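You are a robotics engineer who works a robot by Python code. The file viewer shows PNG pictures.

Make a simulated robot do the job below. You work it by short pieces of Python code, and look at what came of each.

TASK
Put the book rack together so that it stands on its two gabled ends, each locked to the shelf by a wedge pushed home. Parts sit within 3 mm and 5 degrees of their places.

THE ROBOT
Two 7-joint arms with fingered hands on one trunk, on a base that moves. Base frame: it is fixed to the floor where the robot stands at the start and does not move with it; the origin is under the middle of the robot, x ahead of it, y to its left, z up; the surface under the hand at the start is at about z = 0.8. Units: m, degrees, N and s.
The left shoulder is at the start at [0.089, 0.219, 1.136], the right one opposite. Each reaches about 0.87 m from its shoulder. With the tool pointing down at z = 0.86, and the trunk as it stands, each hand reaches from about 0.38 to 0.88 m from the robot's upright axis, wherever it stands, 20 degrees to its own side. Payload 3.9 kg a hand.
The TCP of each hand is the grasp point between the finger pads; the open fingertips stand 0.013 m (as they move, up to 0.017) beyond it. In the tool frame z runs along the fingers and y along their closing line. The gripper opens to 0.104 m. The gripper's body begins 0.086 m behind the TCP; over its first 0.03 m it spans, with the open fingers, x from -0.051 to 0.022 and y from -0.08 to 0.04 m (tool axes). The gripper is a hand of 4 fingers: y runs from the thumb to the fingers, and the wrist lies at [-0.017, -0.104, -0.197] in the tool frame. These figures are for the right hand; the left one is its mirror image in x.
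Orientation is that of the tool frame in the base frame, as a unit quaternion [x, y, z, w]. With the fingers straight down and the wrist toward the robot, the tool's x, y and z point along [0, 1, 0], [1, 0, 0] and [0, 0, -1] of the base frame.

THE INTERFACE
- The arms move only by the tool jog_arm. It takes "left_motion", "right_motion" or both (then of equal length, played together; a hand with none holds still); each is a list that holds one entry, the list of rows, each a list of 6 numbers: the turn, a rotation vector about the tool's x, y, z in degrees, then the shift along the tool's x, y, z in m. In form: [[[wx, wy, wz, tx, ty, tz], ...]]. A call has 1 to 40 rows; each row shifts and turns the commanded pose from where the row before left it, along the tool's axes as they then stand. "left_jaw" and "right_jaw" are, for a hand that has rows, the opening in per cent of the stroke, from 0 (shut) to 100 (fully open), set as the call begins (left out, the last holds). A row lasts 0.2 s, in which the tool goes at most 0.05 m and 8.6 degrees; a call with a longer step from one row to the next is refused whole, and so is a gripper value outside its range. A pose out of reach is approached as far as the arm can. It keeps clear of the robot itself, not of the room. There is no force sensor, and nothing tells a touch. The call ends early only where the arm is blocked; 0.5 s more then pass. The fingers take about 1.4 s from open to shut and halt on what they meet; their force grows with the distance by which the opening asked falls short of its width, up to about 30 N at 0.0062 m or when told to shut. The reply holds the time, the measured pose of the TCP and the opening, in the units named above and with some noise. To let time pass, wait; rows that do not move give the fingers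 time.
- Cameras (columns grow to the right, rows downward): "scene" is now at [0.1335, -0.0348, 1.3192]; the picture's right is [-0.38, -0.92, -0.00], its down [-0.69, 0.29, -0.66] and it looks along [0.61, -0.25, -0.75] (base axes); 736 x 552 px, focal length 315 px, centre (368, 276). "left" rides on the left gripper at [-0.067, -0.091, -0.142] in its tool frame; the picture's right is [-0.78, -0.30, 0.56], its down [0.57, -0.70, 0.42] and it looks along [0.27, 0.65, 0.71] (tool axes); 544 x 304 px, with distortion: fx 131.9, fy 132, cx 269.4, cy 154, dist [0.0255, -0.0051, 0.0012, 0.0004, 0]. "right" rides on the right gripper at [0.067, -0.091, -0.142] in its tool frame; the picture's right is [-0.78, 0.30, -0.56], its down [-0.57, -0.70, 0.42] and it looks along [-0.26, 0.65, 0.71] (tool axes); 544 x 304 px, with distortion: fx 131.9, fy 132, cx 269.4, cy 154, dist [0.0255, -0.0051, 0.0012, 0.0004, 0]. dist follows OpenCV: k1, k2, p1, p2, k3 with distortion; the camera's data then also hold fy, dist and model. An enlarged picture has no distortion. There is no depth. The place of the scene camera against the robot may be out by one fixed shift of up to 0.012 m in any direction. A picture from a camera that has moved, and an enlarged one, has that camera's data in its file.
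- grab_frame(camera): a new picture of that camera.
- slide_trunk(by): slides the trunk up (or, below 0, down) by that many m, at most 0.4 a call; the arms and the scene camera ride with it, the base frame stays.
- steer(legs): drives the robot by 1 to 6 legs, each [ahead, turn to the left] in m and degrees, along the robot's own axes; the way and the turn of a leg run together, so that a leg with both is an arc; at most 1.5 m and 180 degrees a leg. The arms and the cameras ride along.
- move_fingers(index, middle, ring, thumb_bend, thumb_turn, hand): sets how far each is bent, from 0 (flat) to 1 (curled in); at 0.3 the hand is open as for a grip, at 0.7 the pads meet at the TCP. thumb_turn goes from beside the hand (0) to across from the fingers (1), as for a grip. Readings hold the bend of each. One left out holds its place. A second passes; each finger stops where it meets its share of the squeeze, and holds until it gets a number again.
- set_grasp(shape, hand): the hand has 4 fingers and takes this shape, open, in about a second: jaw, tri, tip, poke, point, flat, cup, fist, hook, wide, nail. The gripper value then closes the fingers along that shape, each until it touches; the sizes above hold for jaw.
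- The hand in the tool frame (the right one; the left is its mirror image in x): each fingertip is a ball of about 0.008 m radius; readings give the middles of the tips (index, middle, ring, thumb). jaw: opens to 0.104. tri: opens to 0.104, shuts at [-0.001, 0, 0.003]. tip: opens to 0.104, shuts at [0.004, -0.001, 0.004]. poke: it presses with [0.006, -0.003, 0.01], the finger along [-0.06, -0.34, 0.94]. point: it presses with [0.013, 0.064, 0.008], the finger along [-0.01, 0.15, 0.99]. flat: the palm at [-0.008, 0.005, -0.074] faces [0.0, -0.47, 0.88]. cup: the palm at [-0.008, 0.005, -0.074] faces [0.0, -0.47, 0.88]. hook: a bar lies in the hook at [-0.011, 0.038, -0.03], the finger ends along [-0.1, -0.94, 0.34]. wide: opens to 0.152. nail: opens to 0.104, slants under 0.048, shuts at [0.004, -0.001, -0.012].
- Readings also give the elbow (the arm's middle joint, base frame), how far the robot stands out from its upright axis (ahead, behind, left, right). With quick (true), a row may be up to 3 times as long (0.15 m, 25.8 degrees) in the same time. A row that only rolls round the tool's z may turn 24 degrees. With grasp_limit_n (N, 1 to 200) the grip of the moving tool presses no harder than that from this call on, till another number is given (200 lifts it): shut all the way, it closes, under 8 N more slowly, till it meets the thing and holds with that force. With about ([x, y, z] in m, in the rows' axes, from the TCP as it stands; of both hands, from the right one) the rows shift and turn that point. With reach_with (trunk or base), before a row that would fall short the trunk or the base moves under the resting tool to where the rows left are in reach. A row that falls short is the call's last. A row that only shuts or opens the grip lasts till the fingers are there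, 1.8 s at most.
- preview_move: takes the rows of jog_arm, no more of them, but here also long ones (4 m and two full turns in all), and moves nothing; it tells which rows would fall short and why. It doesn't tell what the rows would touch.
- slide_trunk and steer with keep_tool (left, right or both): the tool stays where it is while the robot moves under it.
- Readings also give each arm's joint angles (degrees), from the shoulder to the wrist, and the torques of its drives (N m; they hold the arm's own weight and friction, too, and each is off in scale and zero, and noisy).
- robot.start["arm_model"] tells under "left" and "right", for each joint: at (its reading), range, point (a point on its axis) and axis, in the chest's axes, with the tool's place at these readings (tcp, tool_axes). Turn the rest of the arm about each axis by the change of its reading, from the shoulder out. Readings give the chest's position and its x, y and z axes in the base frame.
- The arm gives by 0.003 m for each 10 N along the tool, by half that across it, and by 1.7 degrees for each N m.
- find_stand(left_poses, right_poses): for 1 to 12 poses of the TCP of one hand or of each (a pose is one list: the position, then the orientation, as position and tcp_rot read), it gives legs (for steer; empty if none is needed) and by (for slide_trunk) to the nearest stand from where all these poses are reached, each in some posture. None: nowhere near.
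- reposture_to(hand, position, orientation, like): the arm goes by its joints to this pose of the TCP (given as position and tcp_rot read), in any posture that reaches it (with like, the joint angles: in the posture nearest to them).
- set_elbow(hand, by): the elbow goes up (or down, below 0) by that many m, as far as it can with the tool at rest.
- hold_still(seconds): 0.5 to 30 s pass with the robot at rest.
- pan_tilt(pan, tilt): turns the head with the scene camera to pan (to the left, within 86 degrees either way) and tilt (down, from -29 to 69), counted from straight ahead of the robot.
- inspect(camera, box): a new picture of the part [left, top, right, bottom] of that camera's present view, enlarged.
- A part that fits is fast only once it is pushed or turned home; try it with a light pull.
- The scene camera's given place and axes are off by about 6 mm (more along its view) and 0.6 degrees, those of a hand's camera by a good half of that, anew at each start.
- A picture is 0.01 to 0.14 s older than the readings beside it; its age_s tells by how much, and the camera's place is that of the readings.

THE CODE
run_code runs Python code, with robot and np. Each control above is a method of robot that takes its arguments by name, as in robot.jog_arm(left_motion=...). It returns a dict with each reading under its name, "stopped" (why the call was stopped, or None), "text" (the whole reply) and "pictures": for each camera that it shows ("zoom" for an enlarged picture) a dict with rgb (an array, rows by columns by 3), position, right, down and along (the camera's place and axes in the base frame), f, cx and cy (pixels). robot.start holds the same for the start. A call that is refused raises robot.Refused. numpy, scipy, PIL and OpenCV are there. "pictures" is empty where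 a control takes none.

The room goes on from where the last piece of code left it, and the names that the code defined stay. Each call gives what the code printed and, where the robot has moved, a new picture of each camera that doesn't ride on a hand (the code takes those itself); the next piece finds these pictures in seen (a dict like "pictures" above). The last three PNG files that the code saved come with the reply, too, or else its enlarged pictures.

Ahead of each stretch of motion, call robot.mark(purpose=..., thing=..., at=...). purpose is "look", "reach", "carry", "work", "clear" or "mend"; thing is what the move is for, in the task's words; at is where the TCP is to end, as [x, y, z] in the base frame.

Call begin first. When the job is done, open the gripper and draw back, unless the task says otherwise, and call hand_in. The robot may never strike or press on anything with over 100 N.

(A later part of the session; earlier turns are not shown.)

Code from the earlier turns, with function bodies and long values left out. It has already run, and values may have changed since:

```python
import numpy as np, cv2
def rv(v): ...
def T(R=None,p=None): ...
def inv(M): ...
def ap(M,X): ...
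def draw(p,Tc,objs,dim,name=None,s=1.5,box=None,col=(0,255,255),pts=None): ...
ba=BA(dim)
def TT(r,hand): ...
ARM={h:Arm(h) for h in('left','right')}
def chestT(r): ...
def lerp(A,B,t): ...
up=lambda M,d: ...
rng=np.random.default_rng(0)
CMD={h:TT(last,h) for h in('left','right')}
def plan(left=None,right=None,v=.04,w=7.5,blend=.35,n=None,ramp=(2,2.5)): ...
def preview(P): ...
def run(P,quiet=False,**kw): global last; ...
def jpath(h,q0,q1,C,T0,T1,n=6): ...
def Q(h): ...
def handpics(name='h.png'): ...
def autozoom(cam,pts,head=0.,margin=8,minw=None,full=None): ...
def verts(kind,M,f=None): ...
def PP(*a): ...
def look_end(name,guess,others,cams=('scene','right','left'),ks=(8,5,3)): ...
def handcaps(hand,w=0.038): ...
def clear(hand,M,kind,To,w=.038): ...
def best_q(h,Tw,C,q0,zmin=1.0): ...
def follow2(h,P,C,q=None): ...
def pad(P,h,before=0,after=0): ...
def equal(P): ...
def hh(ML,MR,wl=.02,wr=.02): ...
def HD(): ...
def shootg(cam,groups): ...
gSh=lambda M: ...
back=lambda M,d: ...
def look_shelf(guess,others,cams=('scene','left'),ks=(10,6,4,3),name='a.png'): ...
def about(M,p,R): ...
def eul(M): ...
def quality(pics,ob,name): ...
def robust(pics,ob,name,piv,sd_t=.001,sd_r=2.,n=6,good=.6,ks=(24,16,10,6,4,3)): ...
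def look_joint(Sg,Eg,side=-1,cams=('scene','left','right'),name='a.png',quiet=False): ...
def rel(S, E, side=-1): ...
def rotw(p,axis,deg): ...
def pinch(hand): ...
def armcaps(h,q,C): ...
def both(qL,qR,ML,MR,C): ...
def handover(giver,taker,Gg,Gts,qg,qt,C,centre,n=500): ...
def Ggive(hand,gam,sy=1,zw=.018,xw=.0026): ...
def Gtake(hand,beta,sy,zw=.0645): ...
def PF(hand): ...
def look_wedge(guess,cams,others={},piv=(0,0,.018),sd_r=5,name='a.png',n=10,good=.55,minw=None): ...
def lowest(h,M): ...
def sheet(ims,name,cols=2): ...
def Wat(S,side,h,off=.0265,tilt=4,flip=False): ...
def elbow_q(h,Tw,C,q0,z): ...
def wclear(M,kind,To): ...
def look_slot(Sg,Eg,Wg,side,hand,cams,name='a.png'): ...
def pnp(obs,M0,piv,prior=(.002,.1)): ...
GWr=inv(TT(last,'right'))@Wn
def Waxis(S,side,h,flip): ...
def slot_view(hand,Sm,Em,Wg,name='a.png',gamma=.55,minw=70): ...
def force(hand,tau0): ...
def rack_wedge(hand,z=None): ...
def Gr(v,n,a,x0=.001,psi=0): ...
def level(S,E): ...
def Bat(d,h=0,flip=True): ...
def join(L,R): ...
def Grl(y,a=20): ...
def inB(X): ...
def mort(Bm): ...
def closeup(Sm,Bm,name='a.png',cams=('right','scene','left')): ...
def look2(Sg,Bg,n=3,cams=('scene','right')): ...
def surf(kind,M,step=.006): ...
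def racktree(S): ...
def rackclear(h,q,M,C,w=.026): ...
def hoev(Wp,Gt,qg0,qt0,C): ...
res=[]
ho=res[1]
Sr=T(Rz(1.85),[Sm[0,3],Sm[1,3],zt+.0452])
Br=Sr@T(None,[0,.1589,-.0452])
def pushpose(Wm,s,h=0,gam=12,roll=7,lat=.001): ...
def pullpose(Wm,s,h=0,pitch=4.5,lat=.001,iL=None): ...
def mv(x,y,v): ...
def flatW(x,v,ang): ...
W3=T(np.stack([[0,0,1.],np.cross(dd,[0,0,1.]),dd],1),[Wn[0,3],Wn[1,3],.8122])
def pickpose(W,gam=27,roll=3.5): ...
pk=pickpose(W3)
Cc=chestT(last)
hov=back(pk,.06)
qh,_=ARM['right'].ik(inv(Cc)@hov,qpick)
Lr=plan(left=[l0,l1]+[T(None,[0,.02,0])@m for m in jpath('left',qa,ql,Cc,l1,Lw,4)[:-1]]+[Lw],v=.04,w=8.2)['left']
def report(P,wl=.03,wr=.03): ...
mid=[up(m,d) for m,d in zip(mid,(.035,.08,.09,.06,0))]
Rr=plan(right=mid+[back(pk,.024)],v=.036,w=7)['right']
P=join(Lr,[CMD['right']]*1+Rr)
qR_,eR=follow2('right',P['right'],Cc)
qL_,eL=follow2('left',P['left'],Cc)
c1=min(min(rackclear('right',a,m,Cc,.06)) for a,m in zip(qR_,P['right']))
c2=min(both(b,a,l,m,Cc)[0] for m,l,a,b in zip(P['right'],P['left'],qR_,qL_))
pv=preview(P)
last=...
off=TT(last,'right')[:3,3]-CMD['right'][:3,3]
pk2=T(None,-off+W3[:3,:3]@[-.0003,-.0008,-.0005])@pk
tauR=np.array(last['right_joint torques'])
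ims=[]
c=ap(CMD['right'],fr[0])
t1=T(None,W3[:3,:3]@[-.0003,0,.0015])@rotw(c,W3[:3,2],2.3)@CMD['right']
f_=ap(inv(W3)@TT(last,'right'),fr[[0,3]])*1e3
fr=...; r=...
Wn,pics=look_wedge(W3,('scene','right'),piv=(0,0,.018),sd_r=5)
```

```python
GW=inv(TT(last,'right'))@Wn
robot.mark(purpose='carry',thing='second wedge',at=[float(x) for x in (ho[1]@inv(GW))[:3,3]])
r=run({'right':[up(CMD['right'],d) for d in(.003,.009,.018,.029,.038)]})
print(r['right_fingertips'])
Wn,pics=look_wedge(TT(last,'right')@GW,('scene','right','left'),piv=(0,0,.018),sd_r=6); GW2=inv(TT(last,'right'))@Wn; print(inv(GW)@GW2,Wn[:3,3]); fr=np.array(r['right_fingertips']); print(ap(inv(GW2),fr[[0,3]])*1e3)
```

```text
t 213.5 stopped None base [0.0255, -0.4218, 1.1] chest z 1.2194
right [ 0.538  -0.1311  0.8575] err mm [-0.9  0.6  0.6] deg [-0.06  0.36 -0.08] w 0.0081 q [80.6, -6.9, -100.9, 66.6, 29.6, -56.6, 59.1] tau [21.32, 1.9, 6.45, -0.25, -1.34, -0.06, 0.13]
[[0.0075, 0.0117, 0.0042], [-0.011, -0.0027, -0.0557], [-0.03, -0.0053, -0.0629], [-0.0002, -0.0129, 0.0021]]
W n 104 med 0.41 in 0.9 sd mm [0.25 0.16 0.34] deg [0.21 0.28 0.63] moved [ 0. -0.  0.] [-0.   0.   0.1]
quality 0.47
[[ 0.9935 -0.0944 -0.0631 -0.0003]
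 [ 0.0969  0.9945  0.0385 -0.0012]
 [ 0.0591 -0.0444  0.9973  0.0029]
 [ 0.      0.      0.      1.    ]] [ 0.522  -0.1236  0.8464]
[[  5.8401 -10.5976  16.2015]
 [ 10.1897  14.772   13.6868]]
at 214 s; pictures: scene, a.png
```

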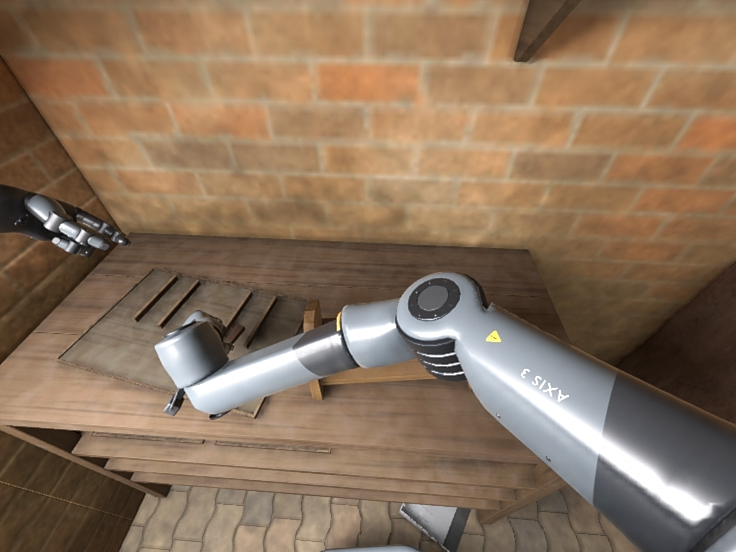

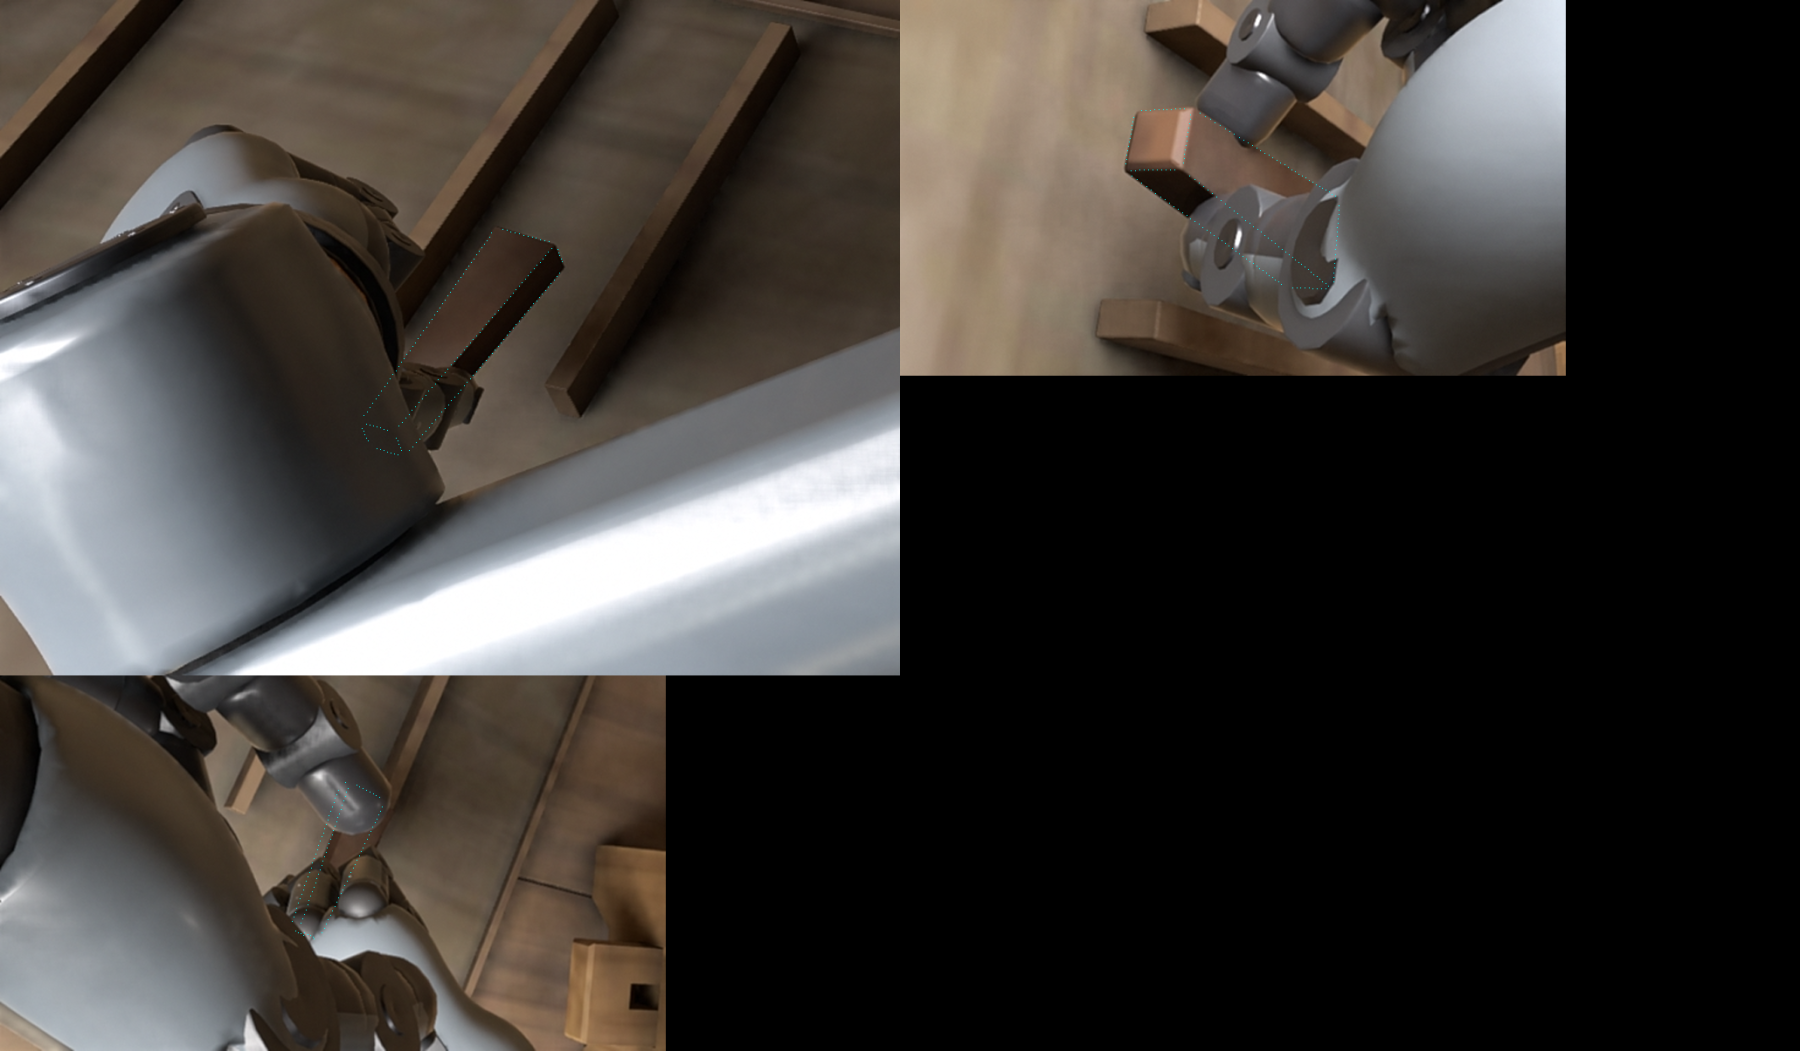

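```python
Cc=chestT(last); Gg=inv(GW2); qR0=Q('right'); qL0=Q('left')
Mi=Waxis(Sr,1,0,False)@Gtake('left',28,1)
qins=elbow_q('left',Mi,Cc,np.array([30,90,-50,130,60,-40,80.]),1.2); print(np.round(qins))
def hoev(Wp,Gt,qg0,qt0,C):
    eye=C[:3,3]+C[:3,:3]@[.14,-.01,.205]; Mg=Wp@Gg;Mt=Wp@Gt
    a,ea=ARM['right'].ik(inv(C)@Mg,qg0,it=25,centre=.0); b,eb=ARM['left'].ik(inv(C)@Mt,qt0,it=25,centre=.0)
    if max(ea,eb)>1e-3: return None
    cl,X,R=both(b,a,Mt,Mg,C)
    c=ap(Wp,[0,0,.045]);d=eye-c;L=np.linalg.norm(d);d/=L;t=np.clip((X-c)@d,0,L);vis=(np.linalg.norm(X-c-t[:,None]*d,axis=1)-R).min()
    m=min(ARM['right'].margin(a).min(),ARM['left'].margin(b).min());low=(X[:,2]-R).min()
    rc=min(min(rackclear('right',a,Mg,C)),min(rackclear('left',b,Mt,C)))
    cost=(abs(a-qR0).max()+abs(b-qins).max()*.6+abs(b-qL0).max()*.6)/60+(abs(a-qR0).sum()+abs(b-qins).sum()*.6+abs(b-qL0).sum()*.6)/300+max(0,20-m)/5+max(0,.04-cl)*100+max(0,.025-vis)*40+max(0,.89-low)*50+max(0,.05-rc)*60+max(0,20-abs(a[5]))/10+max(0,20-abs(b[5]))/10+max(0,-.24-c[1])*15
    return (cost,Wp,Gt,a,b,cl,vis,m,low,rc)
starts=[(o[1],o[2],o[3],o[4]) for o in res]+[(T(None,[0,.08,0])@res[1][1],res[1][2],res[1][3],qL0)]
res2=[]
for s_ in starts:
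    o=hoev(*s_,Cc)
    if o is None: continue
    for k in range(300):
        Wp=T(None,rng.normal(0,.012,3))@about(o[1],[0,0,.04],rv(rng.normal(0,.1,3)))
        o2=hoev(Wp,o[2],o[3]+rng.normal(0,3,7),o[4]+rng.normal(0,3,7),Cc)
        if o2 and o2[0]<o[0]: o=o2
    res2.append(o); print(round(o[0],2),'head dir',np.round(o[1][:3,2],2),'thick',np.round(o[1][:3,0],2),'at',np.round(ap(o[1],[0,0,.04]),2),np.round(o[3]).astype(int),np.round(o[4]).astype(int),'cl %.3f vis %.3f m %.0f low %.2f rack %.3f'%o[5:])
z=autozoom('right',verts('wedge',Wn),HD(),margin=10); (p,Tc),=PP(('right',[z])); sheet([draw(p,Tc,{'W':('wedge',Wn)},ba.dim,None,2)],'a.png')
```

```text
[ 45.  81. -73. 135.  33. -45. 112.]
4.58 head dir [-0.    0.71  0.7 ] thick [-0.85 -0.37  0.38] at [ 0.72 -0.17  1.09] [ 61  16 -61  58 -29  23 -22] [ 41  65 -24  90  93 -57  89] cl 0.060 vis 0.024 m 39 low 1.00 rack 0.104
4.12 head dir [0.59 0.15 0.79] thick [-0.78 -0.13  0.61] at [ 0.56 -0.2   1.13] [ 34   8 -63 106 -40 -44  -8] [ 76  76 -54  95 113 -94  79] cl 0.060 vis 0.034 m 21 low 0.93 rack 0.093
3.8 head dir [0.46 0.32 0.83] thick [-0.86 -0.1   0.51] at [ 0.59 -0.12  1.16] [ 61   6 -71  89 -32 -45   0] [ 74  84 -53  85 120 -89  64] cl 0.060 vis 0.036 m 26 low 1.02 rack 0.115
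3.09 head dir [0.72 0.27 0.64] thick [-0.68  0.06  0.73] at [ 0.52 -0.12  1.06] [ 77   5 -91  95 -10 -71  21] [ 71  83 -67  85 130 -91  55] cl 0.060 vis 0.038 m 24 low 0.99 rack 0.141
at 214 s; pictures: a.png
```

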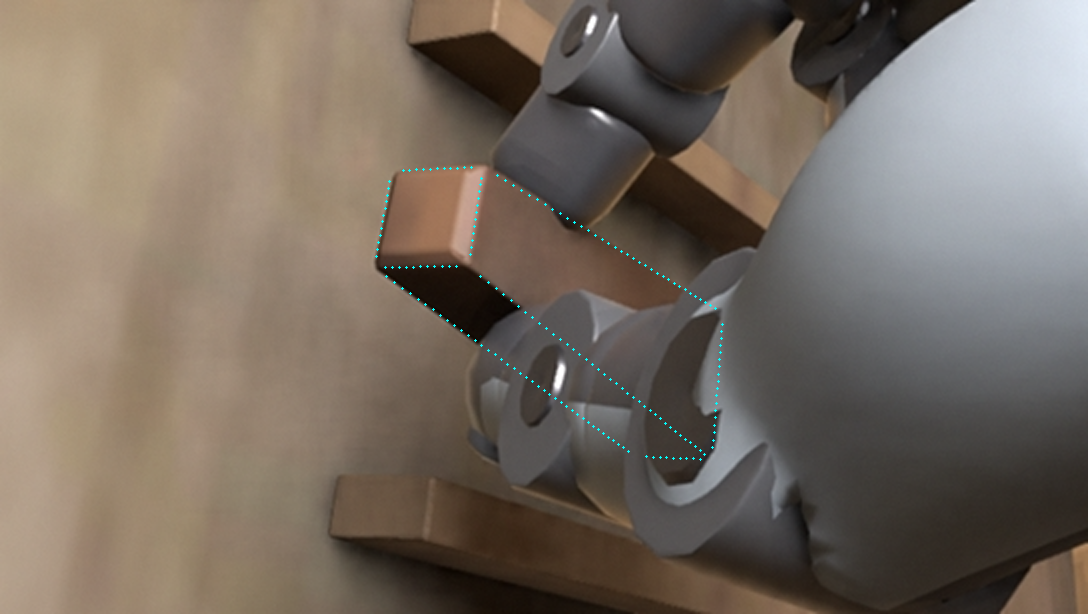

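```python
ho=res2[-1]; Who=ho[1]; Gt=ho[2]; print(Gt[0,1])
Mg=Who@Gg; Mt=Who@Gt
Rr=plan(right=[up(m,.0) for m in jpath('right',qR0,ho[3],Cc,CMD['right'],Mg,4)],v=.028,w=6.5,ramp=(2.5,3))['right']
preT=back(Mt,.05); qpre,_=ARM['left'].ik(inv(Cc)@preT,ho[4])
Lr=plan(left=jpath('left',qL0,qpre,Cc,CMD['left'],preT,3),n=len(Rr))['left']
P=join(Lr,Rr); report(P,.027,.012)
print('wedge-left clear',[round(clear('left',l,'wedge',m@GW2,.027)*1e3) for l,m in zip(P['left'],P['right'])])
pv=preview(P)
```

```text
-0.9610861292256005
[ 0.54 -0.13  0.86] [ 0.56 -0.03  1.11] [ 93. 110.] [400. 302.] 163 136 [  81   -7 -101   67   29  -57   59] [ 86  98 -88  87 141 -71  43] 1.15 [0.18 0.07 1.32]
[ 0.54 -0.13  0.87] [ 0.56 -0.04  1.11] [ 98. 114.] [400. 299.] 154 127 [  82   -6 -102   69   27  -57   58] [ 87  96 -89  86 141 -73  43] 1.15 [0.19 0.07 1.32]
[ 0.53 -0.13  0.88] [ 0.56 -0.04  1.11] [106. 119.] [400. 295.] 142 113 [  84   -5 -102   72   25  -58   56] [ 88  94 -89  84 140 -75  43] 1.16 [0.2  0.06 1.32]
[ 0.53 -0.13  0.9 ] [ 0.57 -0.04  1.11] [115. 126.] [401. 290.] 131 101 [  86   -4 -103   76   22  -59   54] [ 88  92 -90  82 140 -78  43] 1.17 [0.21 0.06 1.32]
[ 0.53 -0.13  0.92] [ 0.57 -0.05  1.11] [126. 133.] [401. 285.] 123 92 [  88   -2 -104   79   19  -60   53] [ 89  90 -90  80 140 -80  44] 1.19 [0.22 0.06 1.32]
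[ 0.52 -0.12  0.94] [ 0.57 -0.05  1.1 ] [136. 140.] [401. 280.] 117 87 [  91   -1 -104   83   17  -61   51] [ 90  87 -91  78 139 -82  44] 1.2 [0.23 0.05 1.32]
[ 0.52 -0.12  0.96] [ 0.57 -0.06  1.1 ] [148. 142.] [401. 275.] 105 78 [  93    0 -105   86   14  -63   50] [ 90  85 -91  76 139 -85  44] 1.21 [0.24 0.05 1.31]
[ 0.51 -0.12  0.99] [ 0.57 -0.06  1.1 ] [161. 140.] [401. 270.] 99 69 [  96    2 -105   90   11  -65   49] [ 91  83 -92  74 139 -87  44] 1.23 [0.25 0.04 1.31]
[ 0.51 -0.12  1.01] [ 0.57 -0.06  1.1 ] [174. 140.] [401. 265.] 100 67 [  99    3 -106   93    8  -67   47] [ 91  80 -93  72 139 -89  44] 1.24 [0.26 0.03 1.31]
[ 0.5  -0.13  1.04] [ 0.57 -0.07  1.1 ] [184. 140.] [401. 260.] 99 62 [ 101    4 -106   96    6  -69   46] [ 91  78 -93  70 139 -92  44] 1.26 [0.27 0.03 1.31]
[ 0.5  -0.13  1.05] [ 0.57 -0.07  1.09] [190. 141.] [401. 256.] 99 57 [ 102    5 -106   98    4  -70   45] [ 91  77 -94  68 139 -93  43] 1.27 [0.28 0.02 1.31]
[ 0.5  -0.13  1.05] [ 0.57 -0.07  1.09] [192. 141.] [401. 255.] 100 55 [ 103    5 -106   98    4  -70   45] [ 91  76 -94  68 139 -93  43] 1.27 [0.28 0.02 1.31]
wedge-left clear [214, 207, 195, 176, 150, 116, 78, 52, 35, 26, 21, 21]
{'left': 12, 'right': 12} every row is in reach
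left fingertips at the last pose, as now bent (base frame): [[0.582, -0.08, 1.079], [0.588, -0.034, 1.114], [0.579, -0.015, 1.115], [0.557, -0.076, 1.114]]
right fingertips at the last pose, as now bent (base frame): [[0.497, -0.115, 1.045], [0.443, -0.129, 1.079], [0.441, -0.132, 1.099], [0.497, -0.14, 1.053]]
at 214 s; pictures: scene
```

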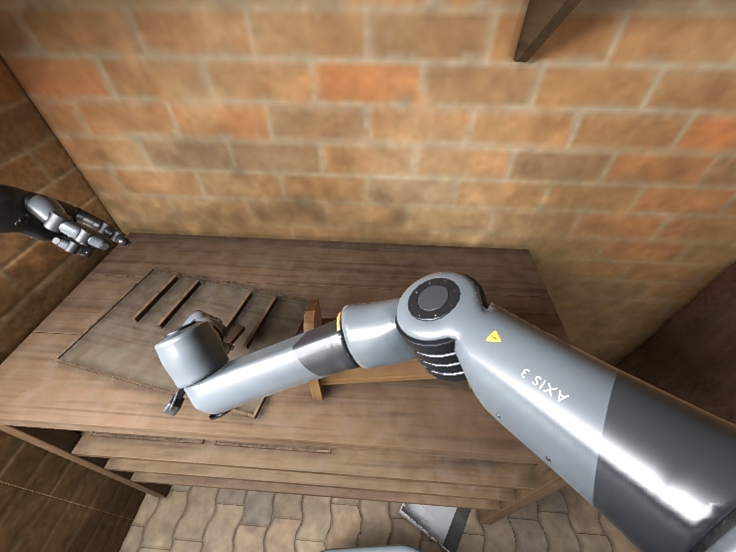

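```python
robot.mark(purpose='carry',thing='second wedge',at=[float(x) for x in Mg[:3,3]])
r=run(P)
print(r['right_fingertips'],r['left_fingertips'])
Wn,pics=look_wedge(TT(last,'right')@GW2,('scene','right','left'),piv=(0,0,.018),sd_r=5); GW3=inv(TT(last,'right'))@Wn; print(inv(GW2)@GW3,Wn[:3,3]); fr=np.array(r['right_fingertips']); print(ap(inv(GW3),fr[[0,3]])*1e3)
```

```text
t 216.4 stopped None base [0.0255, -0.4218, 1.1] chest z 1.2212
left [ 0.5687 -0.0737  1.0958] err mm [-0.9 -1.4  1.9] deg [ 0.29  0.03 -0.13] w 0.0262 q [88.5, 77.1, -88.9, 68.9, 136.9, -94.2, 44.9] tau [15.1, 4.26, 7.29, -3.0, -0.36, -0.13, 0.15]
right [ 0.4957 -0.1267  1.0542] err mm [0.3 0.5 1.6] deg [ 0.16 -0.2   0.08] w 0.0092 q [101.3, 5.1, -105.2, 97.9, 3.0, -70.9, 43.7] tau [19.1, 6.2, 6.94, -1.96, -1.07, -0.53, 0.16]
[[0.0075, 0.0117, 0.0042], [-0.0116, -0.0025, -0.0545], [-0.0293, -0.0052, -0.0621], [0.0, -0.0115, 0.0026]] [[-0.0098, 0.0193, 0.0036], [0.0102, -0.0028, -0.0466], [0.0303, -0.0076, -0.0535], [-0.0003, -0.0213, 0.0027]]
W n 133 med 0.32 in 0.92 sd mm [0.11 0.11 0.12] deg [0.15 0.14 0.35] moved [-0.  0. -0.] [ 0.  0. -0.]
quality 0.51
[[ 0.9986  0.0408  0.0349  0.0019]
 [-0.0419  0.9986  0.0319  0.0002]
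 [-0.0335 -0.0334  0.9989 -0.0036]
 [ 0.      0.      0.      1.    ]] [ 0.4883 -0.1309  1.033 ]
[[  3.68   -11.2986  19.6024]
 [  6.6408  12.932   18.5254]]
at 216 s; pictures: scene, a.png
```

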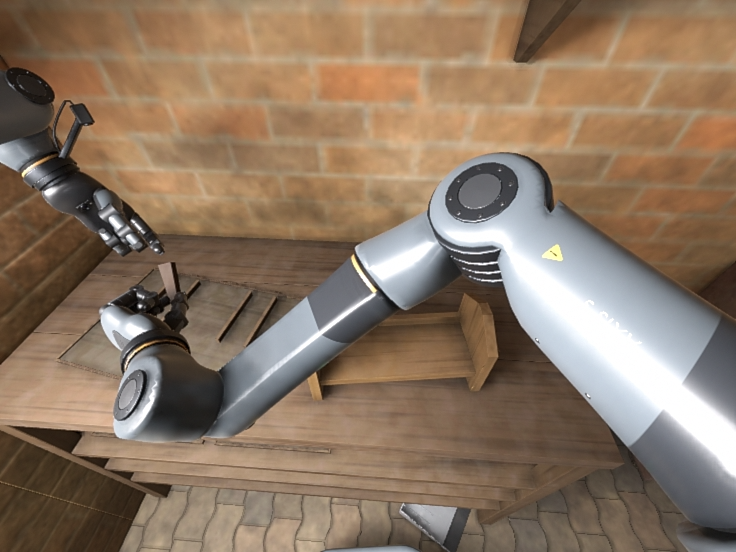

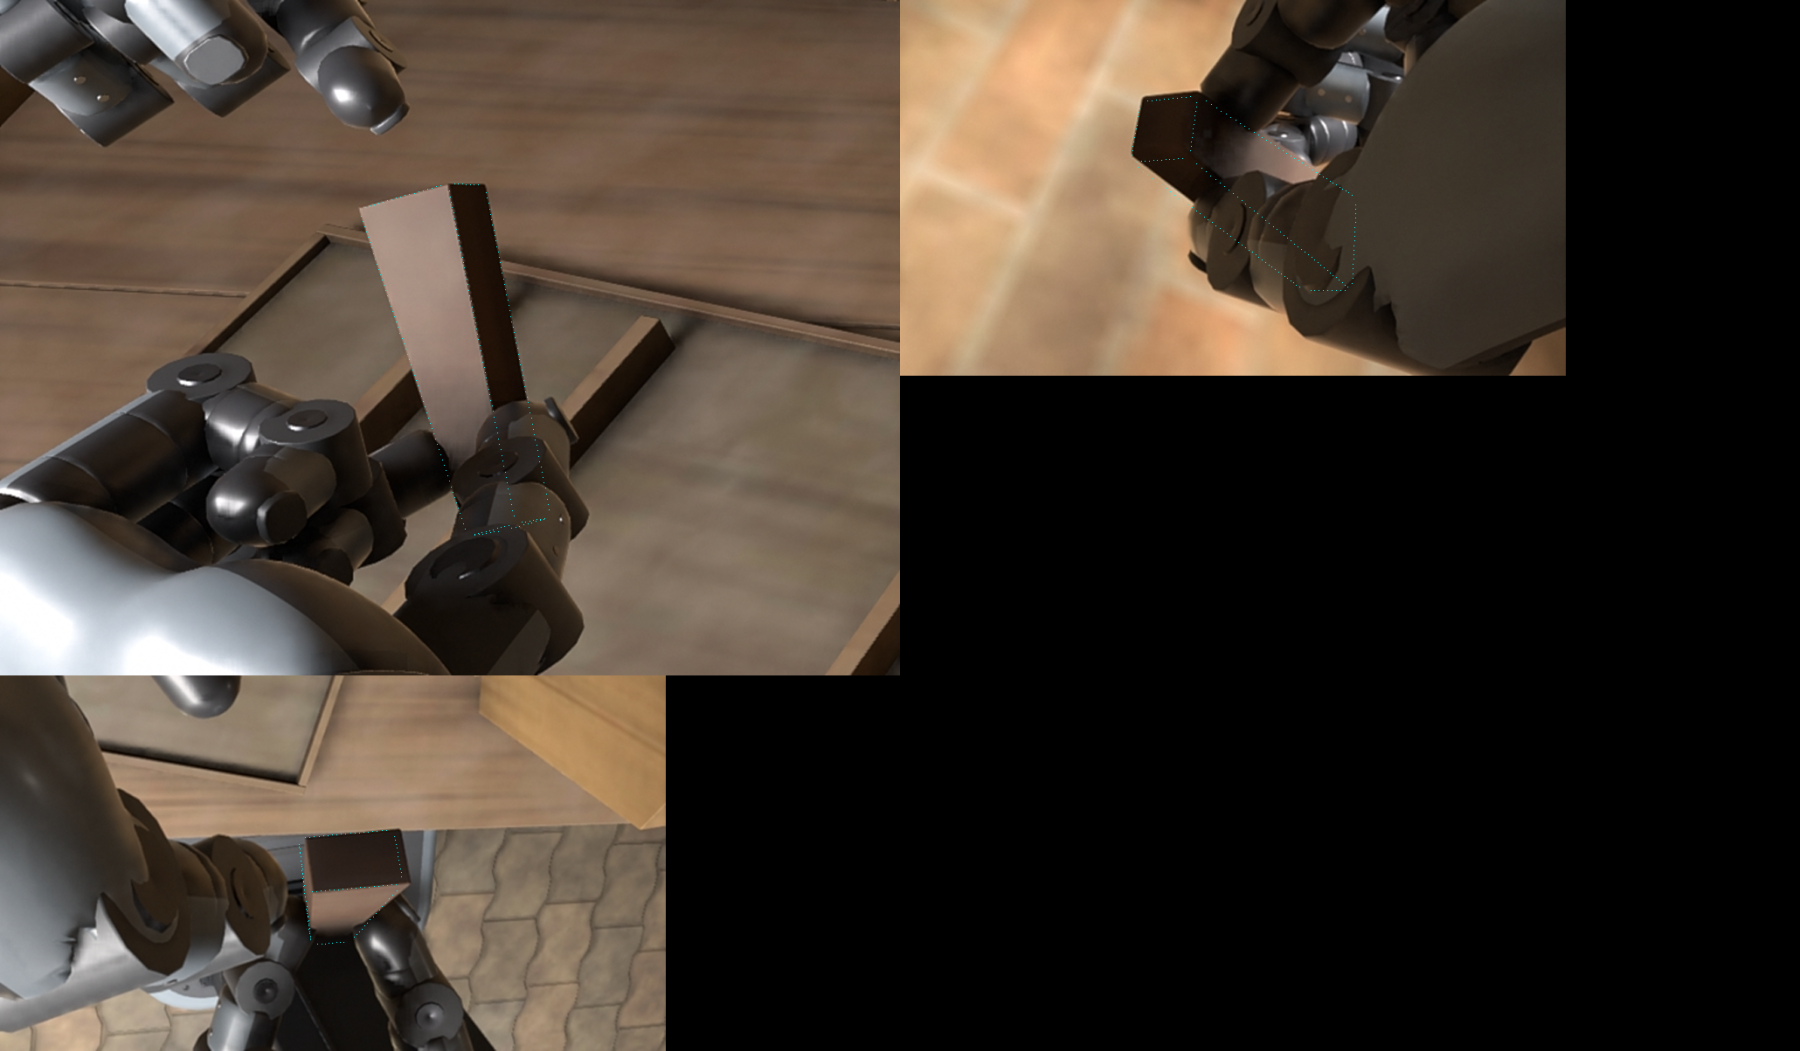

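```python
Gt=Gtake('left',28,-1,zw=.064); Mt=Wn@Gt
off=TT(last,'left')[:3,3]-CMD['left'][:3,3]
Mc=T(None,-off*.7)@Mt
P=plan(left=[back(Mc,.025),Mc],v=.016,w=3,ramp=(1.5,2.5))
print([round(clear('left',l,'wedge',Wn,.027)*1e3,1) for l in P['left']],hh(Mc,CMD['right'],.027,.012))
robot.mark(purpose='reach',thing='second wedge',at=[float(x) for x in Mt[:3,3]])
r=run(P)
Wn2,pics=look_wedge(Wn,('scene','right','left'),piv=(0,0,.018),sd_r=2); print(inv(Wn)@Wn2)
fl=np.array(r['left_fingertips']); D=inv(Wn2)@TT(last,'left'); print(ap(D,fl[[0,3]])*1e3,ap(D,PF('left')[:3,3])*1e3)
```

```text
[np.float64(20.3), np.float64(14.9), np.float64(4.6), np.float64(4.4), np.float64(4.9), np.float64(5.0)] 0.004268873923739626
t 218.1 stopped None base [0.0255, -0.4218, 1.1] chest z 1.2212
left [ 0.5339 -0.109   1.0768] err mm [-1.3 -0.8  2.1] deg [ 0.21  0.18 -0.22] w 0.0262 q [87.5, 85.1, -88.9, 87.2, 136.1, -85.1, 48.1] tau [13.92, 4.41, 8.02, -2.8, -0.35, 0.06, 0.21]
W n 122 med 0.25 in 0.84 sd mm [0.11 0.1  0.12] deg [0.16 0.15 0.35] moved [-0.  0.  0.] [0. 0. 0.]
quality 0.43
[[ 1.     -0.0007  0.0084 -0.0002]
 [ 0.0006  1.      0.0068 -0.0002]
 [-0.0084 -0.0068  0.9999  0.    ]
 [ 0.      0.      0.      1.    ]]
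[[-20.9797  -0.0773  63.9736]
 [ 20.5018  -0.0467  68.2982]] [ 0.7683 -0.3287 63.9704]
at 218 s; pictures: scene, a.png
```

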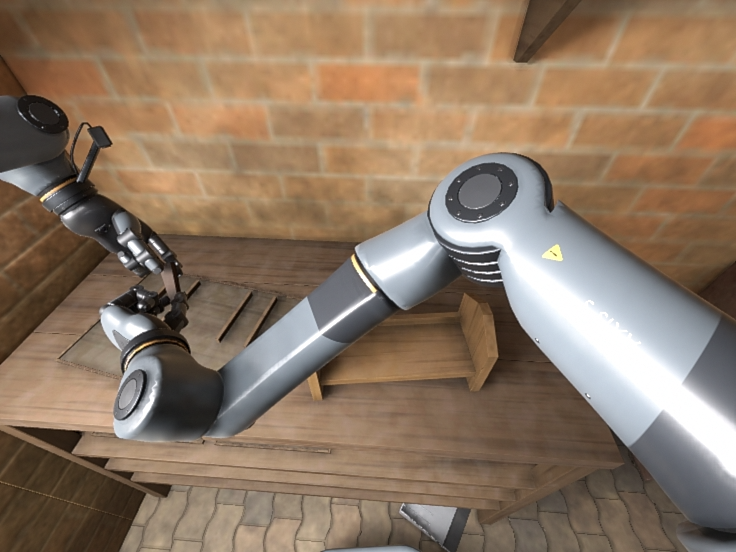

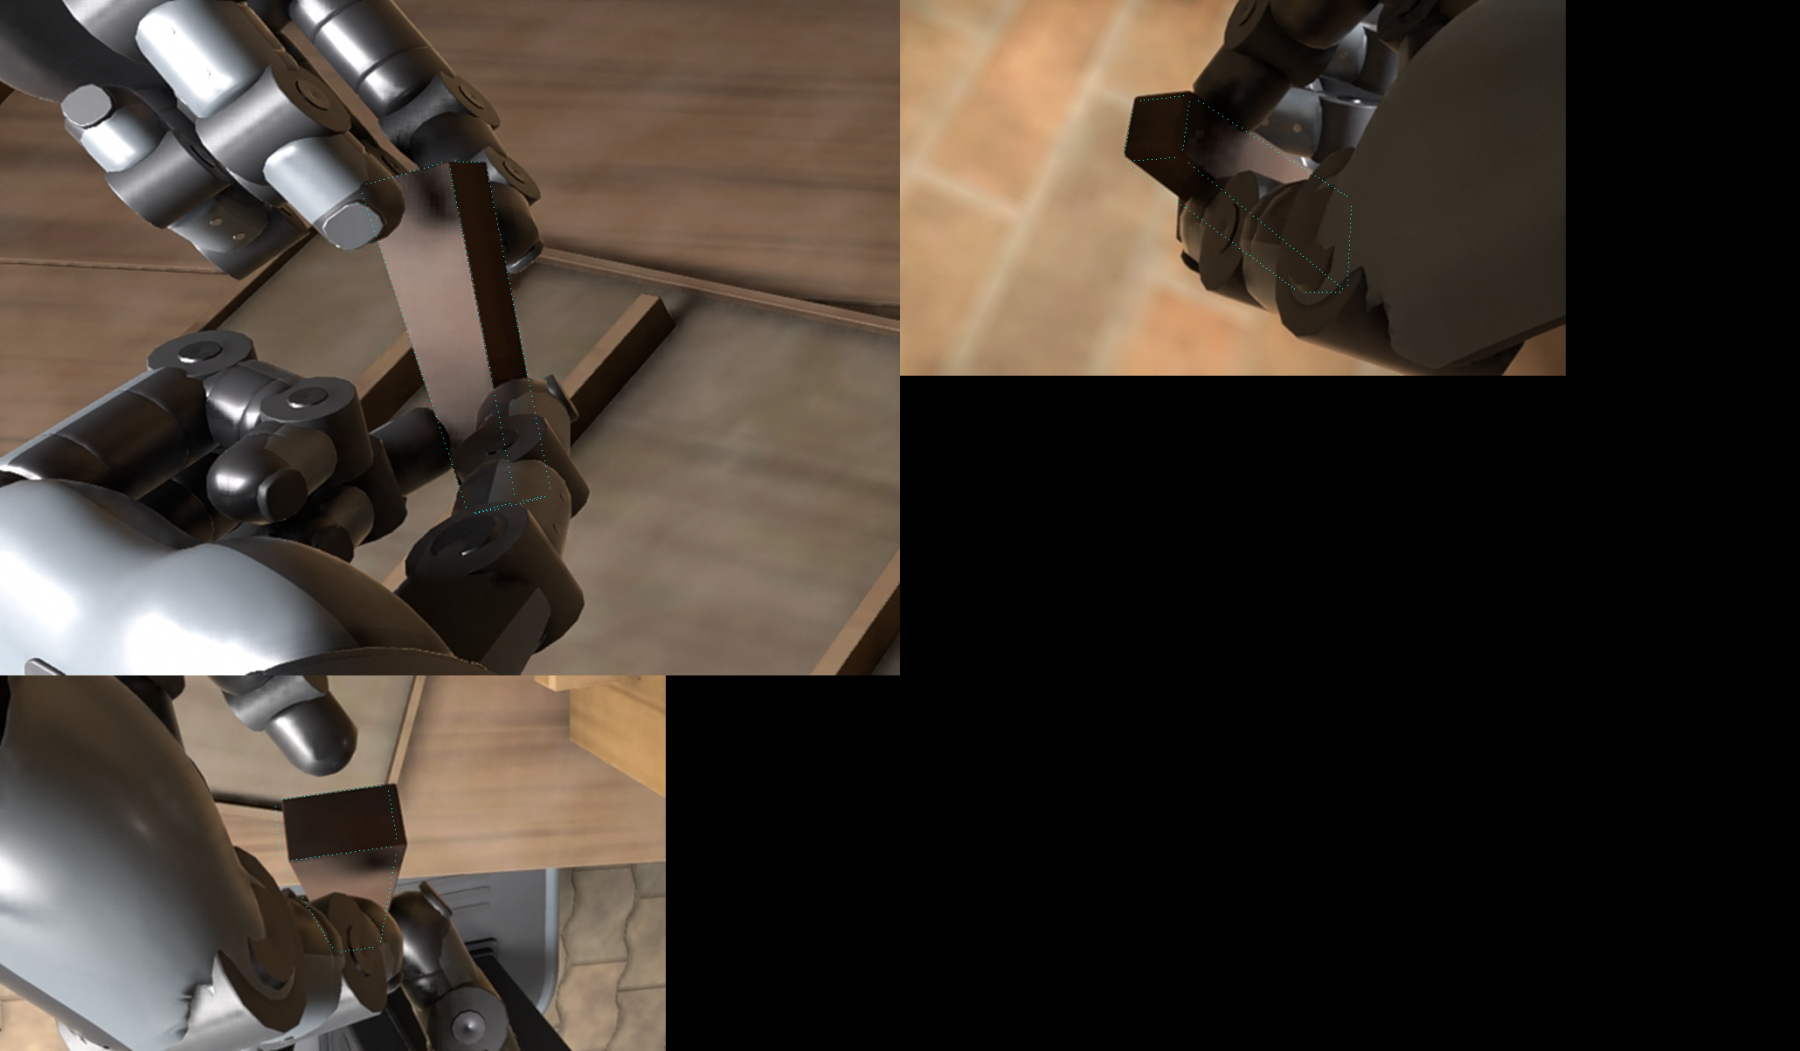

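```python
robot.mark(purpose='carry',thing='second wedge',at=[float(x) for x in CMD['left'][:3,3]])
r=run({'left':[CMD['left']]},left_jaw=0,grasp_limit_n=15)
fl=np.array(r['left_fingertips']); print(fl[[0,3]])
Wn3,pics=look_wedge(Wn2,('scene','right','left'),piv=(0,0,.04),sd_r=3); D=inv(Wn3)@TT(last,'left'); f_=ap(D,fl[[0,3]])*1e3; print(f_,eul(inv(Wn2)@Wn3))
if .003<r['left_gripper_width']<.014 and abs(f_[:,1]).max()<5 and f_[:,2].max()<71:
    r=run({'right':[CMD['right']]},right_jaw=34)
    Wn4,pics=look_wedge(Wn3,('scene','right','left'),piv=(0,0,.064),sd_r=3); GWl=inv(TT(last,'left'))@Wn4
    fl=np.array(r['left_fingertips']); print(ap(inv(GWl),fl[[0,3]])*1e3,eul(inv(Wn3)@Wn4),r['left_gripper_width'])
```

```text
t 219.6 stopped None base [0.0255, -0.4218, 1.1] chest z 1.2212
left [ 0.534 -0.109  1.077] err mm [-1.2 -0.8  2.3] deg [ 0.27  0.17 -0.17] w 0.0034 q [87.6, 85.1, -88.9, 87.1, 136.1, -85.2, 48.2] tau [13.81, 3.69, 7.82, -2.94, -0.41, -0.12, 0.07]
[[-0.007   0.0085  0.0046]
 [ 0.0019 -0.0114  0.003 ]]
W n 121 med 0.54 in 0.79 sd mm [0.09 0.1  0.13] deg [0.23 0.18 0.44] moved [ 0.1  0.2 -0.1] [0.3 0.1 0.1]
quality 0.4
[[-10.7845  -1.0017  64.1453]
 [ 11.0037  -1.8169  65.6906]] [ 0.85  0.61 -8.74]
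t 221.3 stopped None base [0.0255, -0.4218, 1.1] chest z 1.2212
right [ 0.4959 -0.1266  1.054 ] err mm [0.5 0.6 1.4] deg [ 0.16 -0.04  0.08] w 0.0367 q [101.2, 5.1, -105.2, 97.9, 3.1, -70.8, 43.7] tau [19.74, 6.63, 7.22, -1.68, -1.1, -0.48, 0.17]
W n 151 med 0.45 in 0.74 sd mm [0.07 0.1  0.12] deg [0.24 0.19 0.33] moved [-0. -0. -0.] [ 0.1 -0.  -0. ]
quality 0.47
[[-9.3867  0.061  63.7027]
 [12.4074  0.2845 65.3603]] [-0.61  0.28 -2.85] 0.0037
at 221 s; pictures: scene, a.png
```

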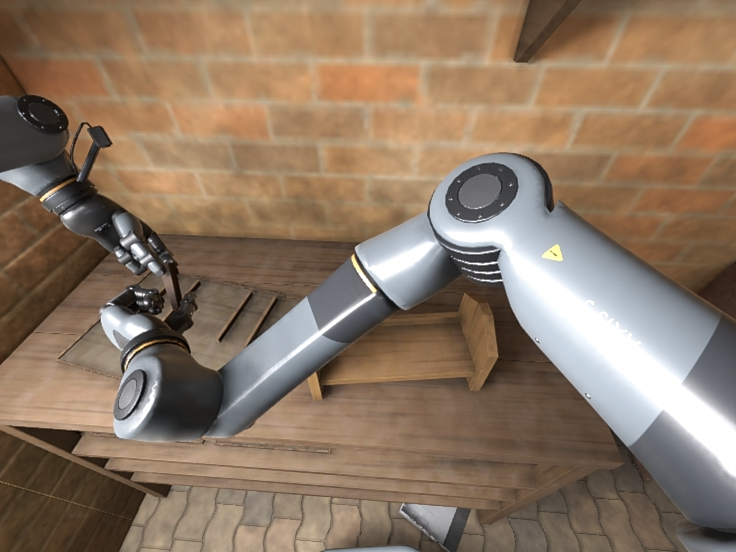

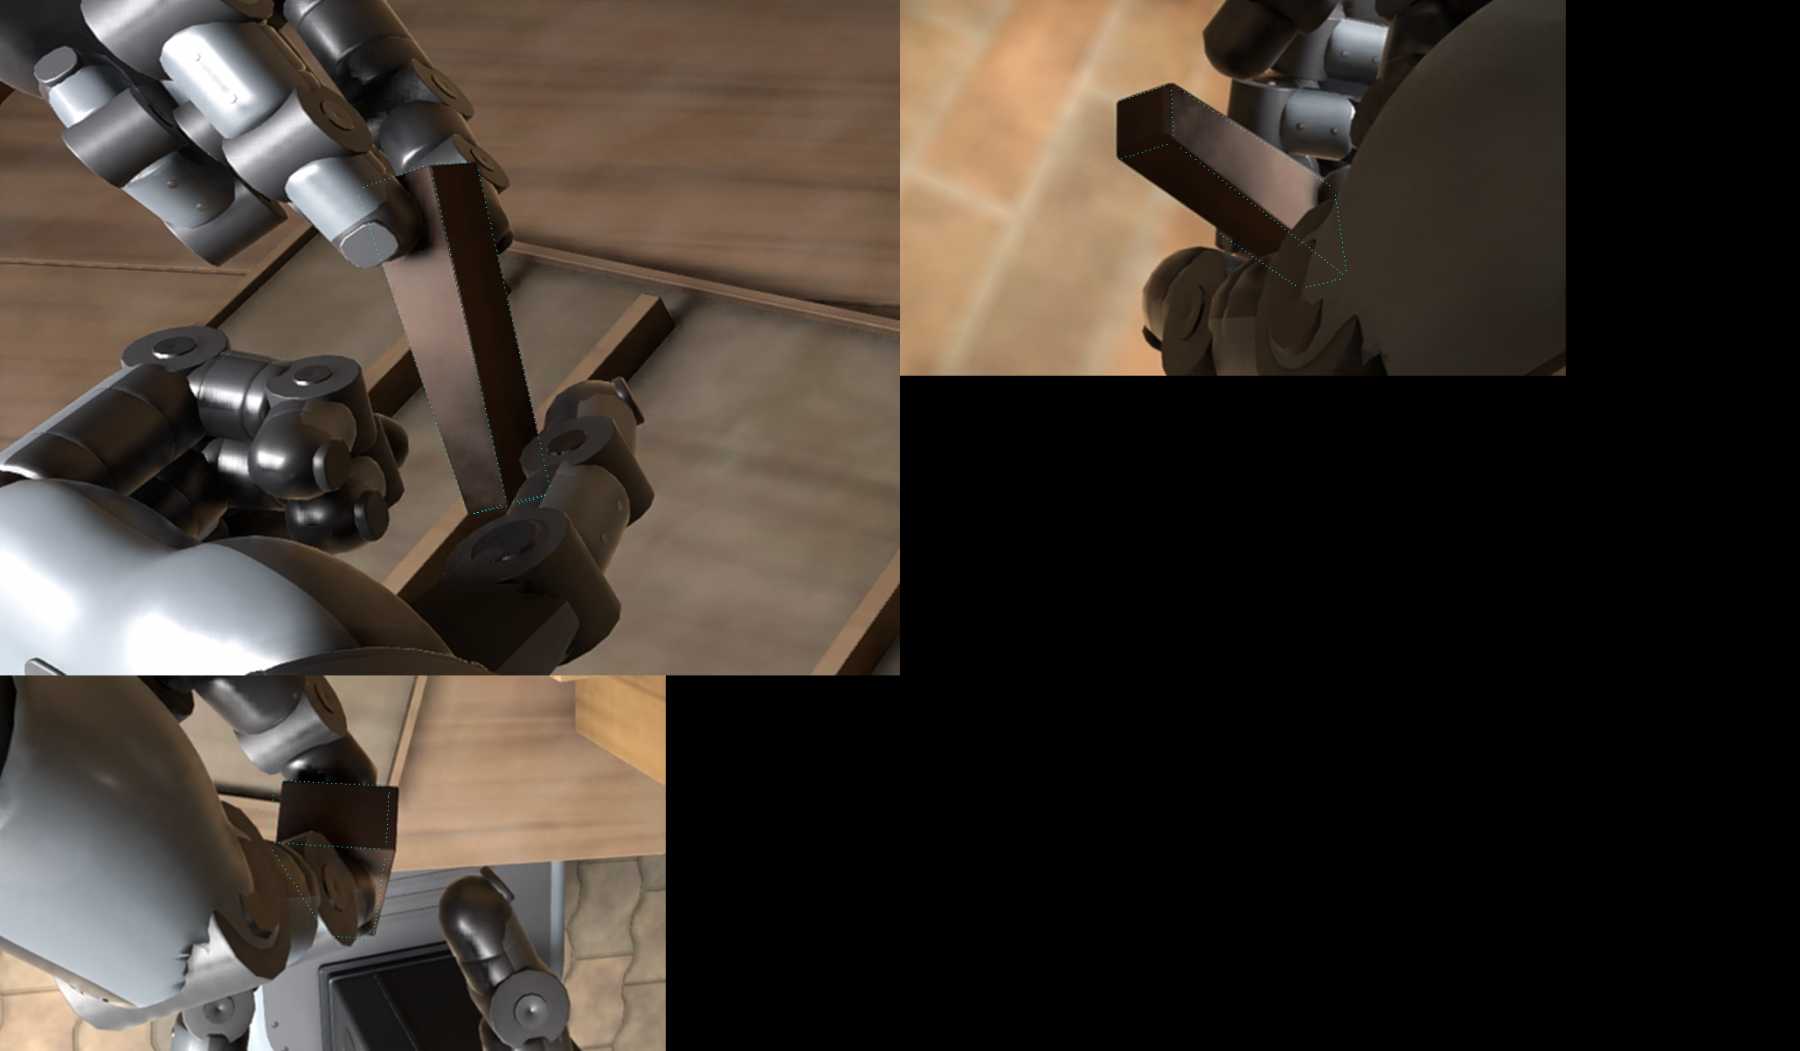

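```python
Cc=chestT(last); print(GWl,GWr,sep='\n')
Ar=Sr@T(None,[0,-.1589,-.0452])
for h in(.012,-.02,-.045,-.051):
    M=Waxis(Sr,1,h,True)@inv(GWl); M1=Waxis(Sr,-1,h,True)@inv(GWr)
    print(h,M[:3,3],M[:3,2],M[:3,1],'clear',round(clear('left',M,'end',Br,.008)*1e3,1),'first time',round(clear('right',M1,'end',Ar,.008)*1e3,1),M1[:3,2])
Ma=Waxis(Sr,1,.014,True)@inv(GWl)
qins=elbow_q('left',Ma,Cc,np.array([45,81,-73,135,33,-45,112.]),1.22); print(np.round(qins))
for q in([50,35,-65,110,25,-50,25.],[55,40,-70,105,30,-55,25.],[60,45,-70,110,30,-55,25.]):
    F=Cc@ARM['right'].fk(np.array(q)); print(q,F[:3,3],F[:3,2],F[:3,1],rackclear('right',np.array(q),F,Cc))
```

```text
[[ 0.4489 -0.7852 -0.4265  0.0244]
 [-0.8935 -0.4004 -0.2032  0.0131]
 [-0.0112  0.4723 -0.8814  0.0606]
 [ 0.      0.      0.      1.    ]]
[[-0.3521 -0.8197  0.4517 -0.0269]
 [-0.9346  0.3343 -0.1219  0.0058]
 [-0.0511 -0.4651 -0.8838  0.0608]
 [ 0.      0.      0.      1.    ]]
0.012 [ 0.5114 -0.2978  0.942 ] [ 0.0284 -0.532  -0.8463] [ 0.8806  0.4139 -0.2306] clear 4.7 first time 5.5 [ 0.0341  0.527  -0.8492]
-0.02 [ 0.5115 -0.3     0.91  ] [ 0.0284 -0.532  -0.8463] [ 0.8806  0.4139 -0.2306] clear 2.4 first time 3.3 [ 0.0341  0.527  -0.8492]
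-0.045 [ 0.5116 -0.3018  0.885 ] [ 0.0284 -0.532  -0.8463] [ 0.8806  0.4139 -0.2306] clear 0.7 first time 1.5 [ 0.0341  0.527  -0.8492]
-0.051 [ 0.5116 -0.3022  0.879 ] [ 0.0284 -0.532  -0.8463] [ 0.8806  0.4139 -0.2306] clear 0.3 first time 1.1 [ 0.0341  0.527  -0.8492]
[ 54.  81. -80. 139.  32. -53. 128.]
[50, 35, -65, 110, 25, -50, 25.0] [ 0.5855 -0.3136  0.9615] [ 0.3606  0.085  -0.9288] [0.4449 0.8596 0.2514] (np.float64(0.11455711478692503), np.float64(0.002736465173810109))
[55, 40, -70, 105, 30, -55, 25.0] [ 0.6249 -0.3887  0.9213] [ 0.312  -0.1531 -0.9377] [0.5617 0.8257 0.052 ] (np.float64(0.10503743907095371), np.float64(0.032800786616469554))
[60, 45, -70, 110, 30, -55, 25.0] [ 0.6366 -0.3956  0.9794] [ 0.4172 -0.1506 -0.8962] [0.5231 0.8462 0.1013] (np.float64(0.13809380211492422), np.float64(0.07078469646923785))
at 221 s; pictures: none, as the robot has not moved
```

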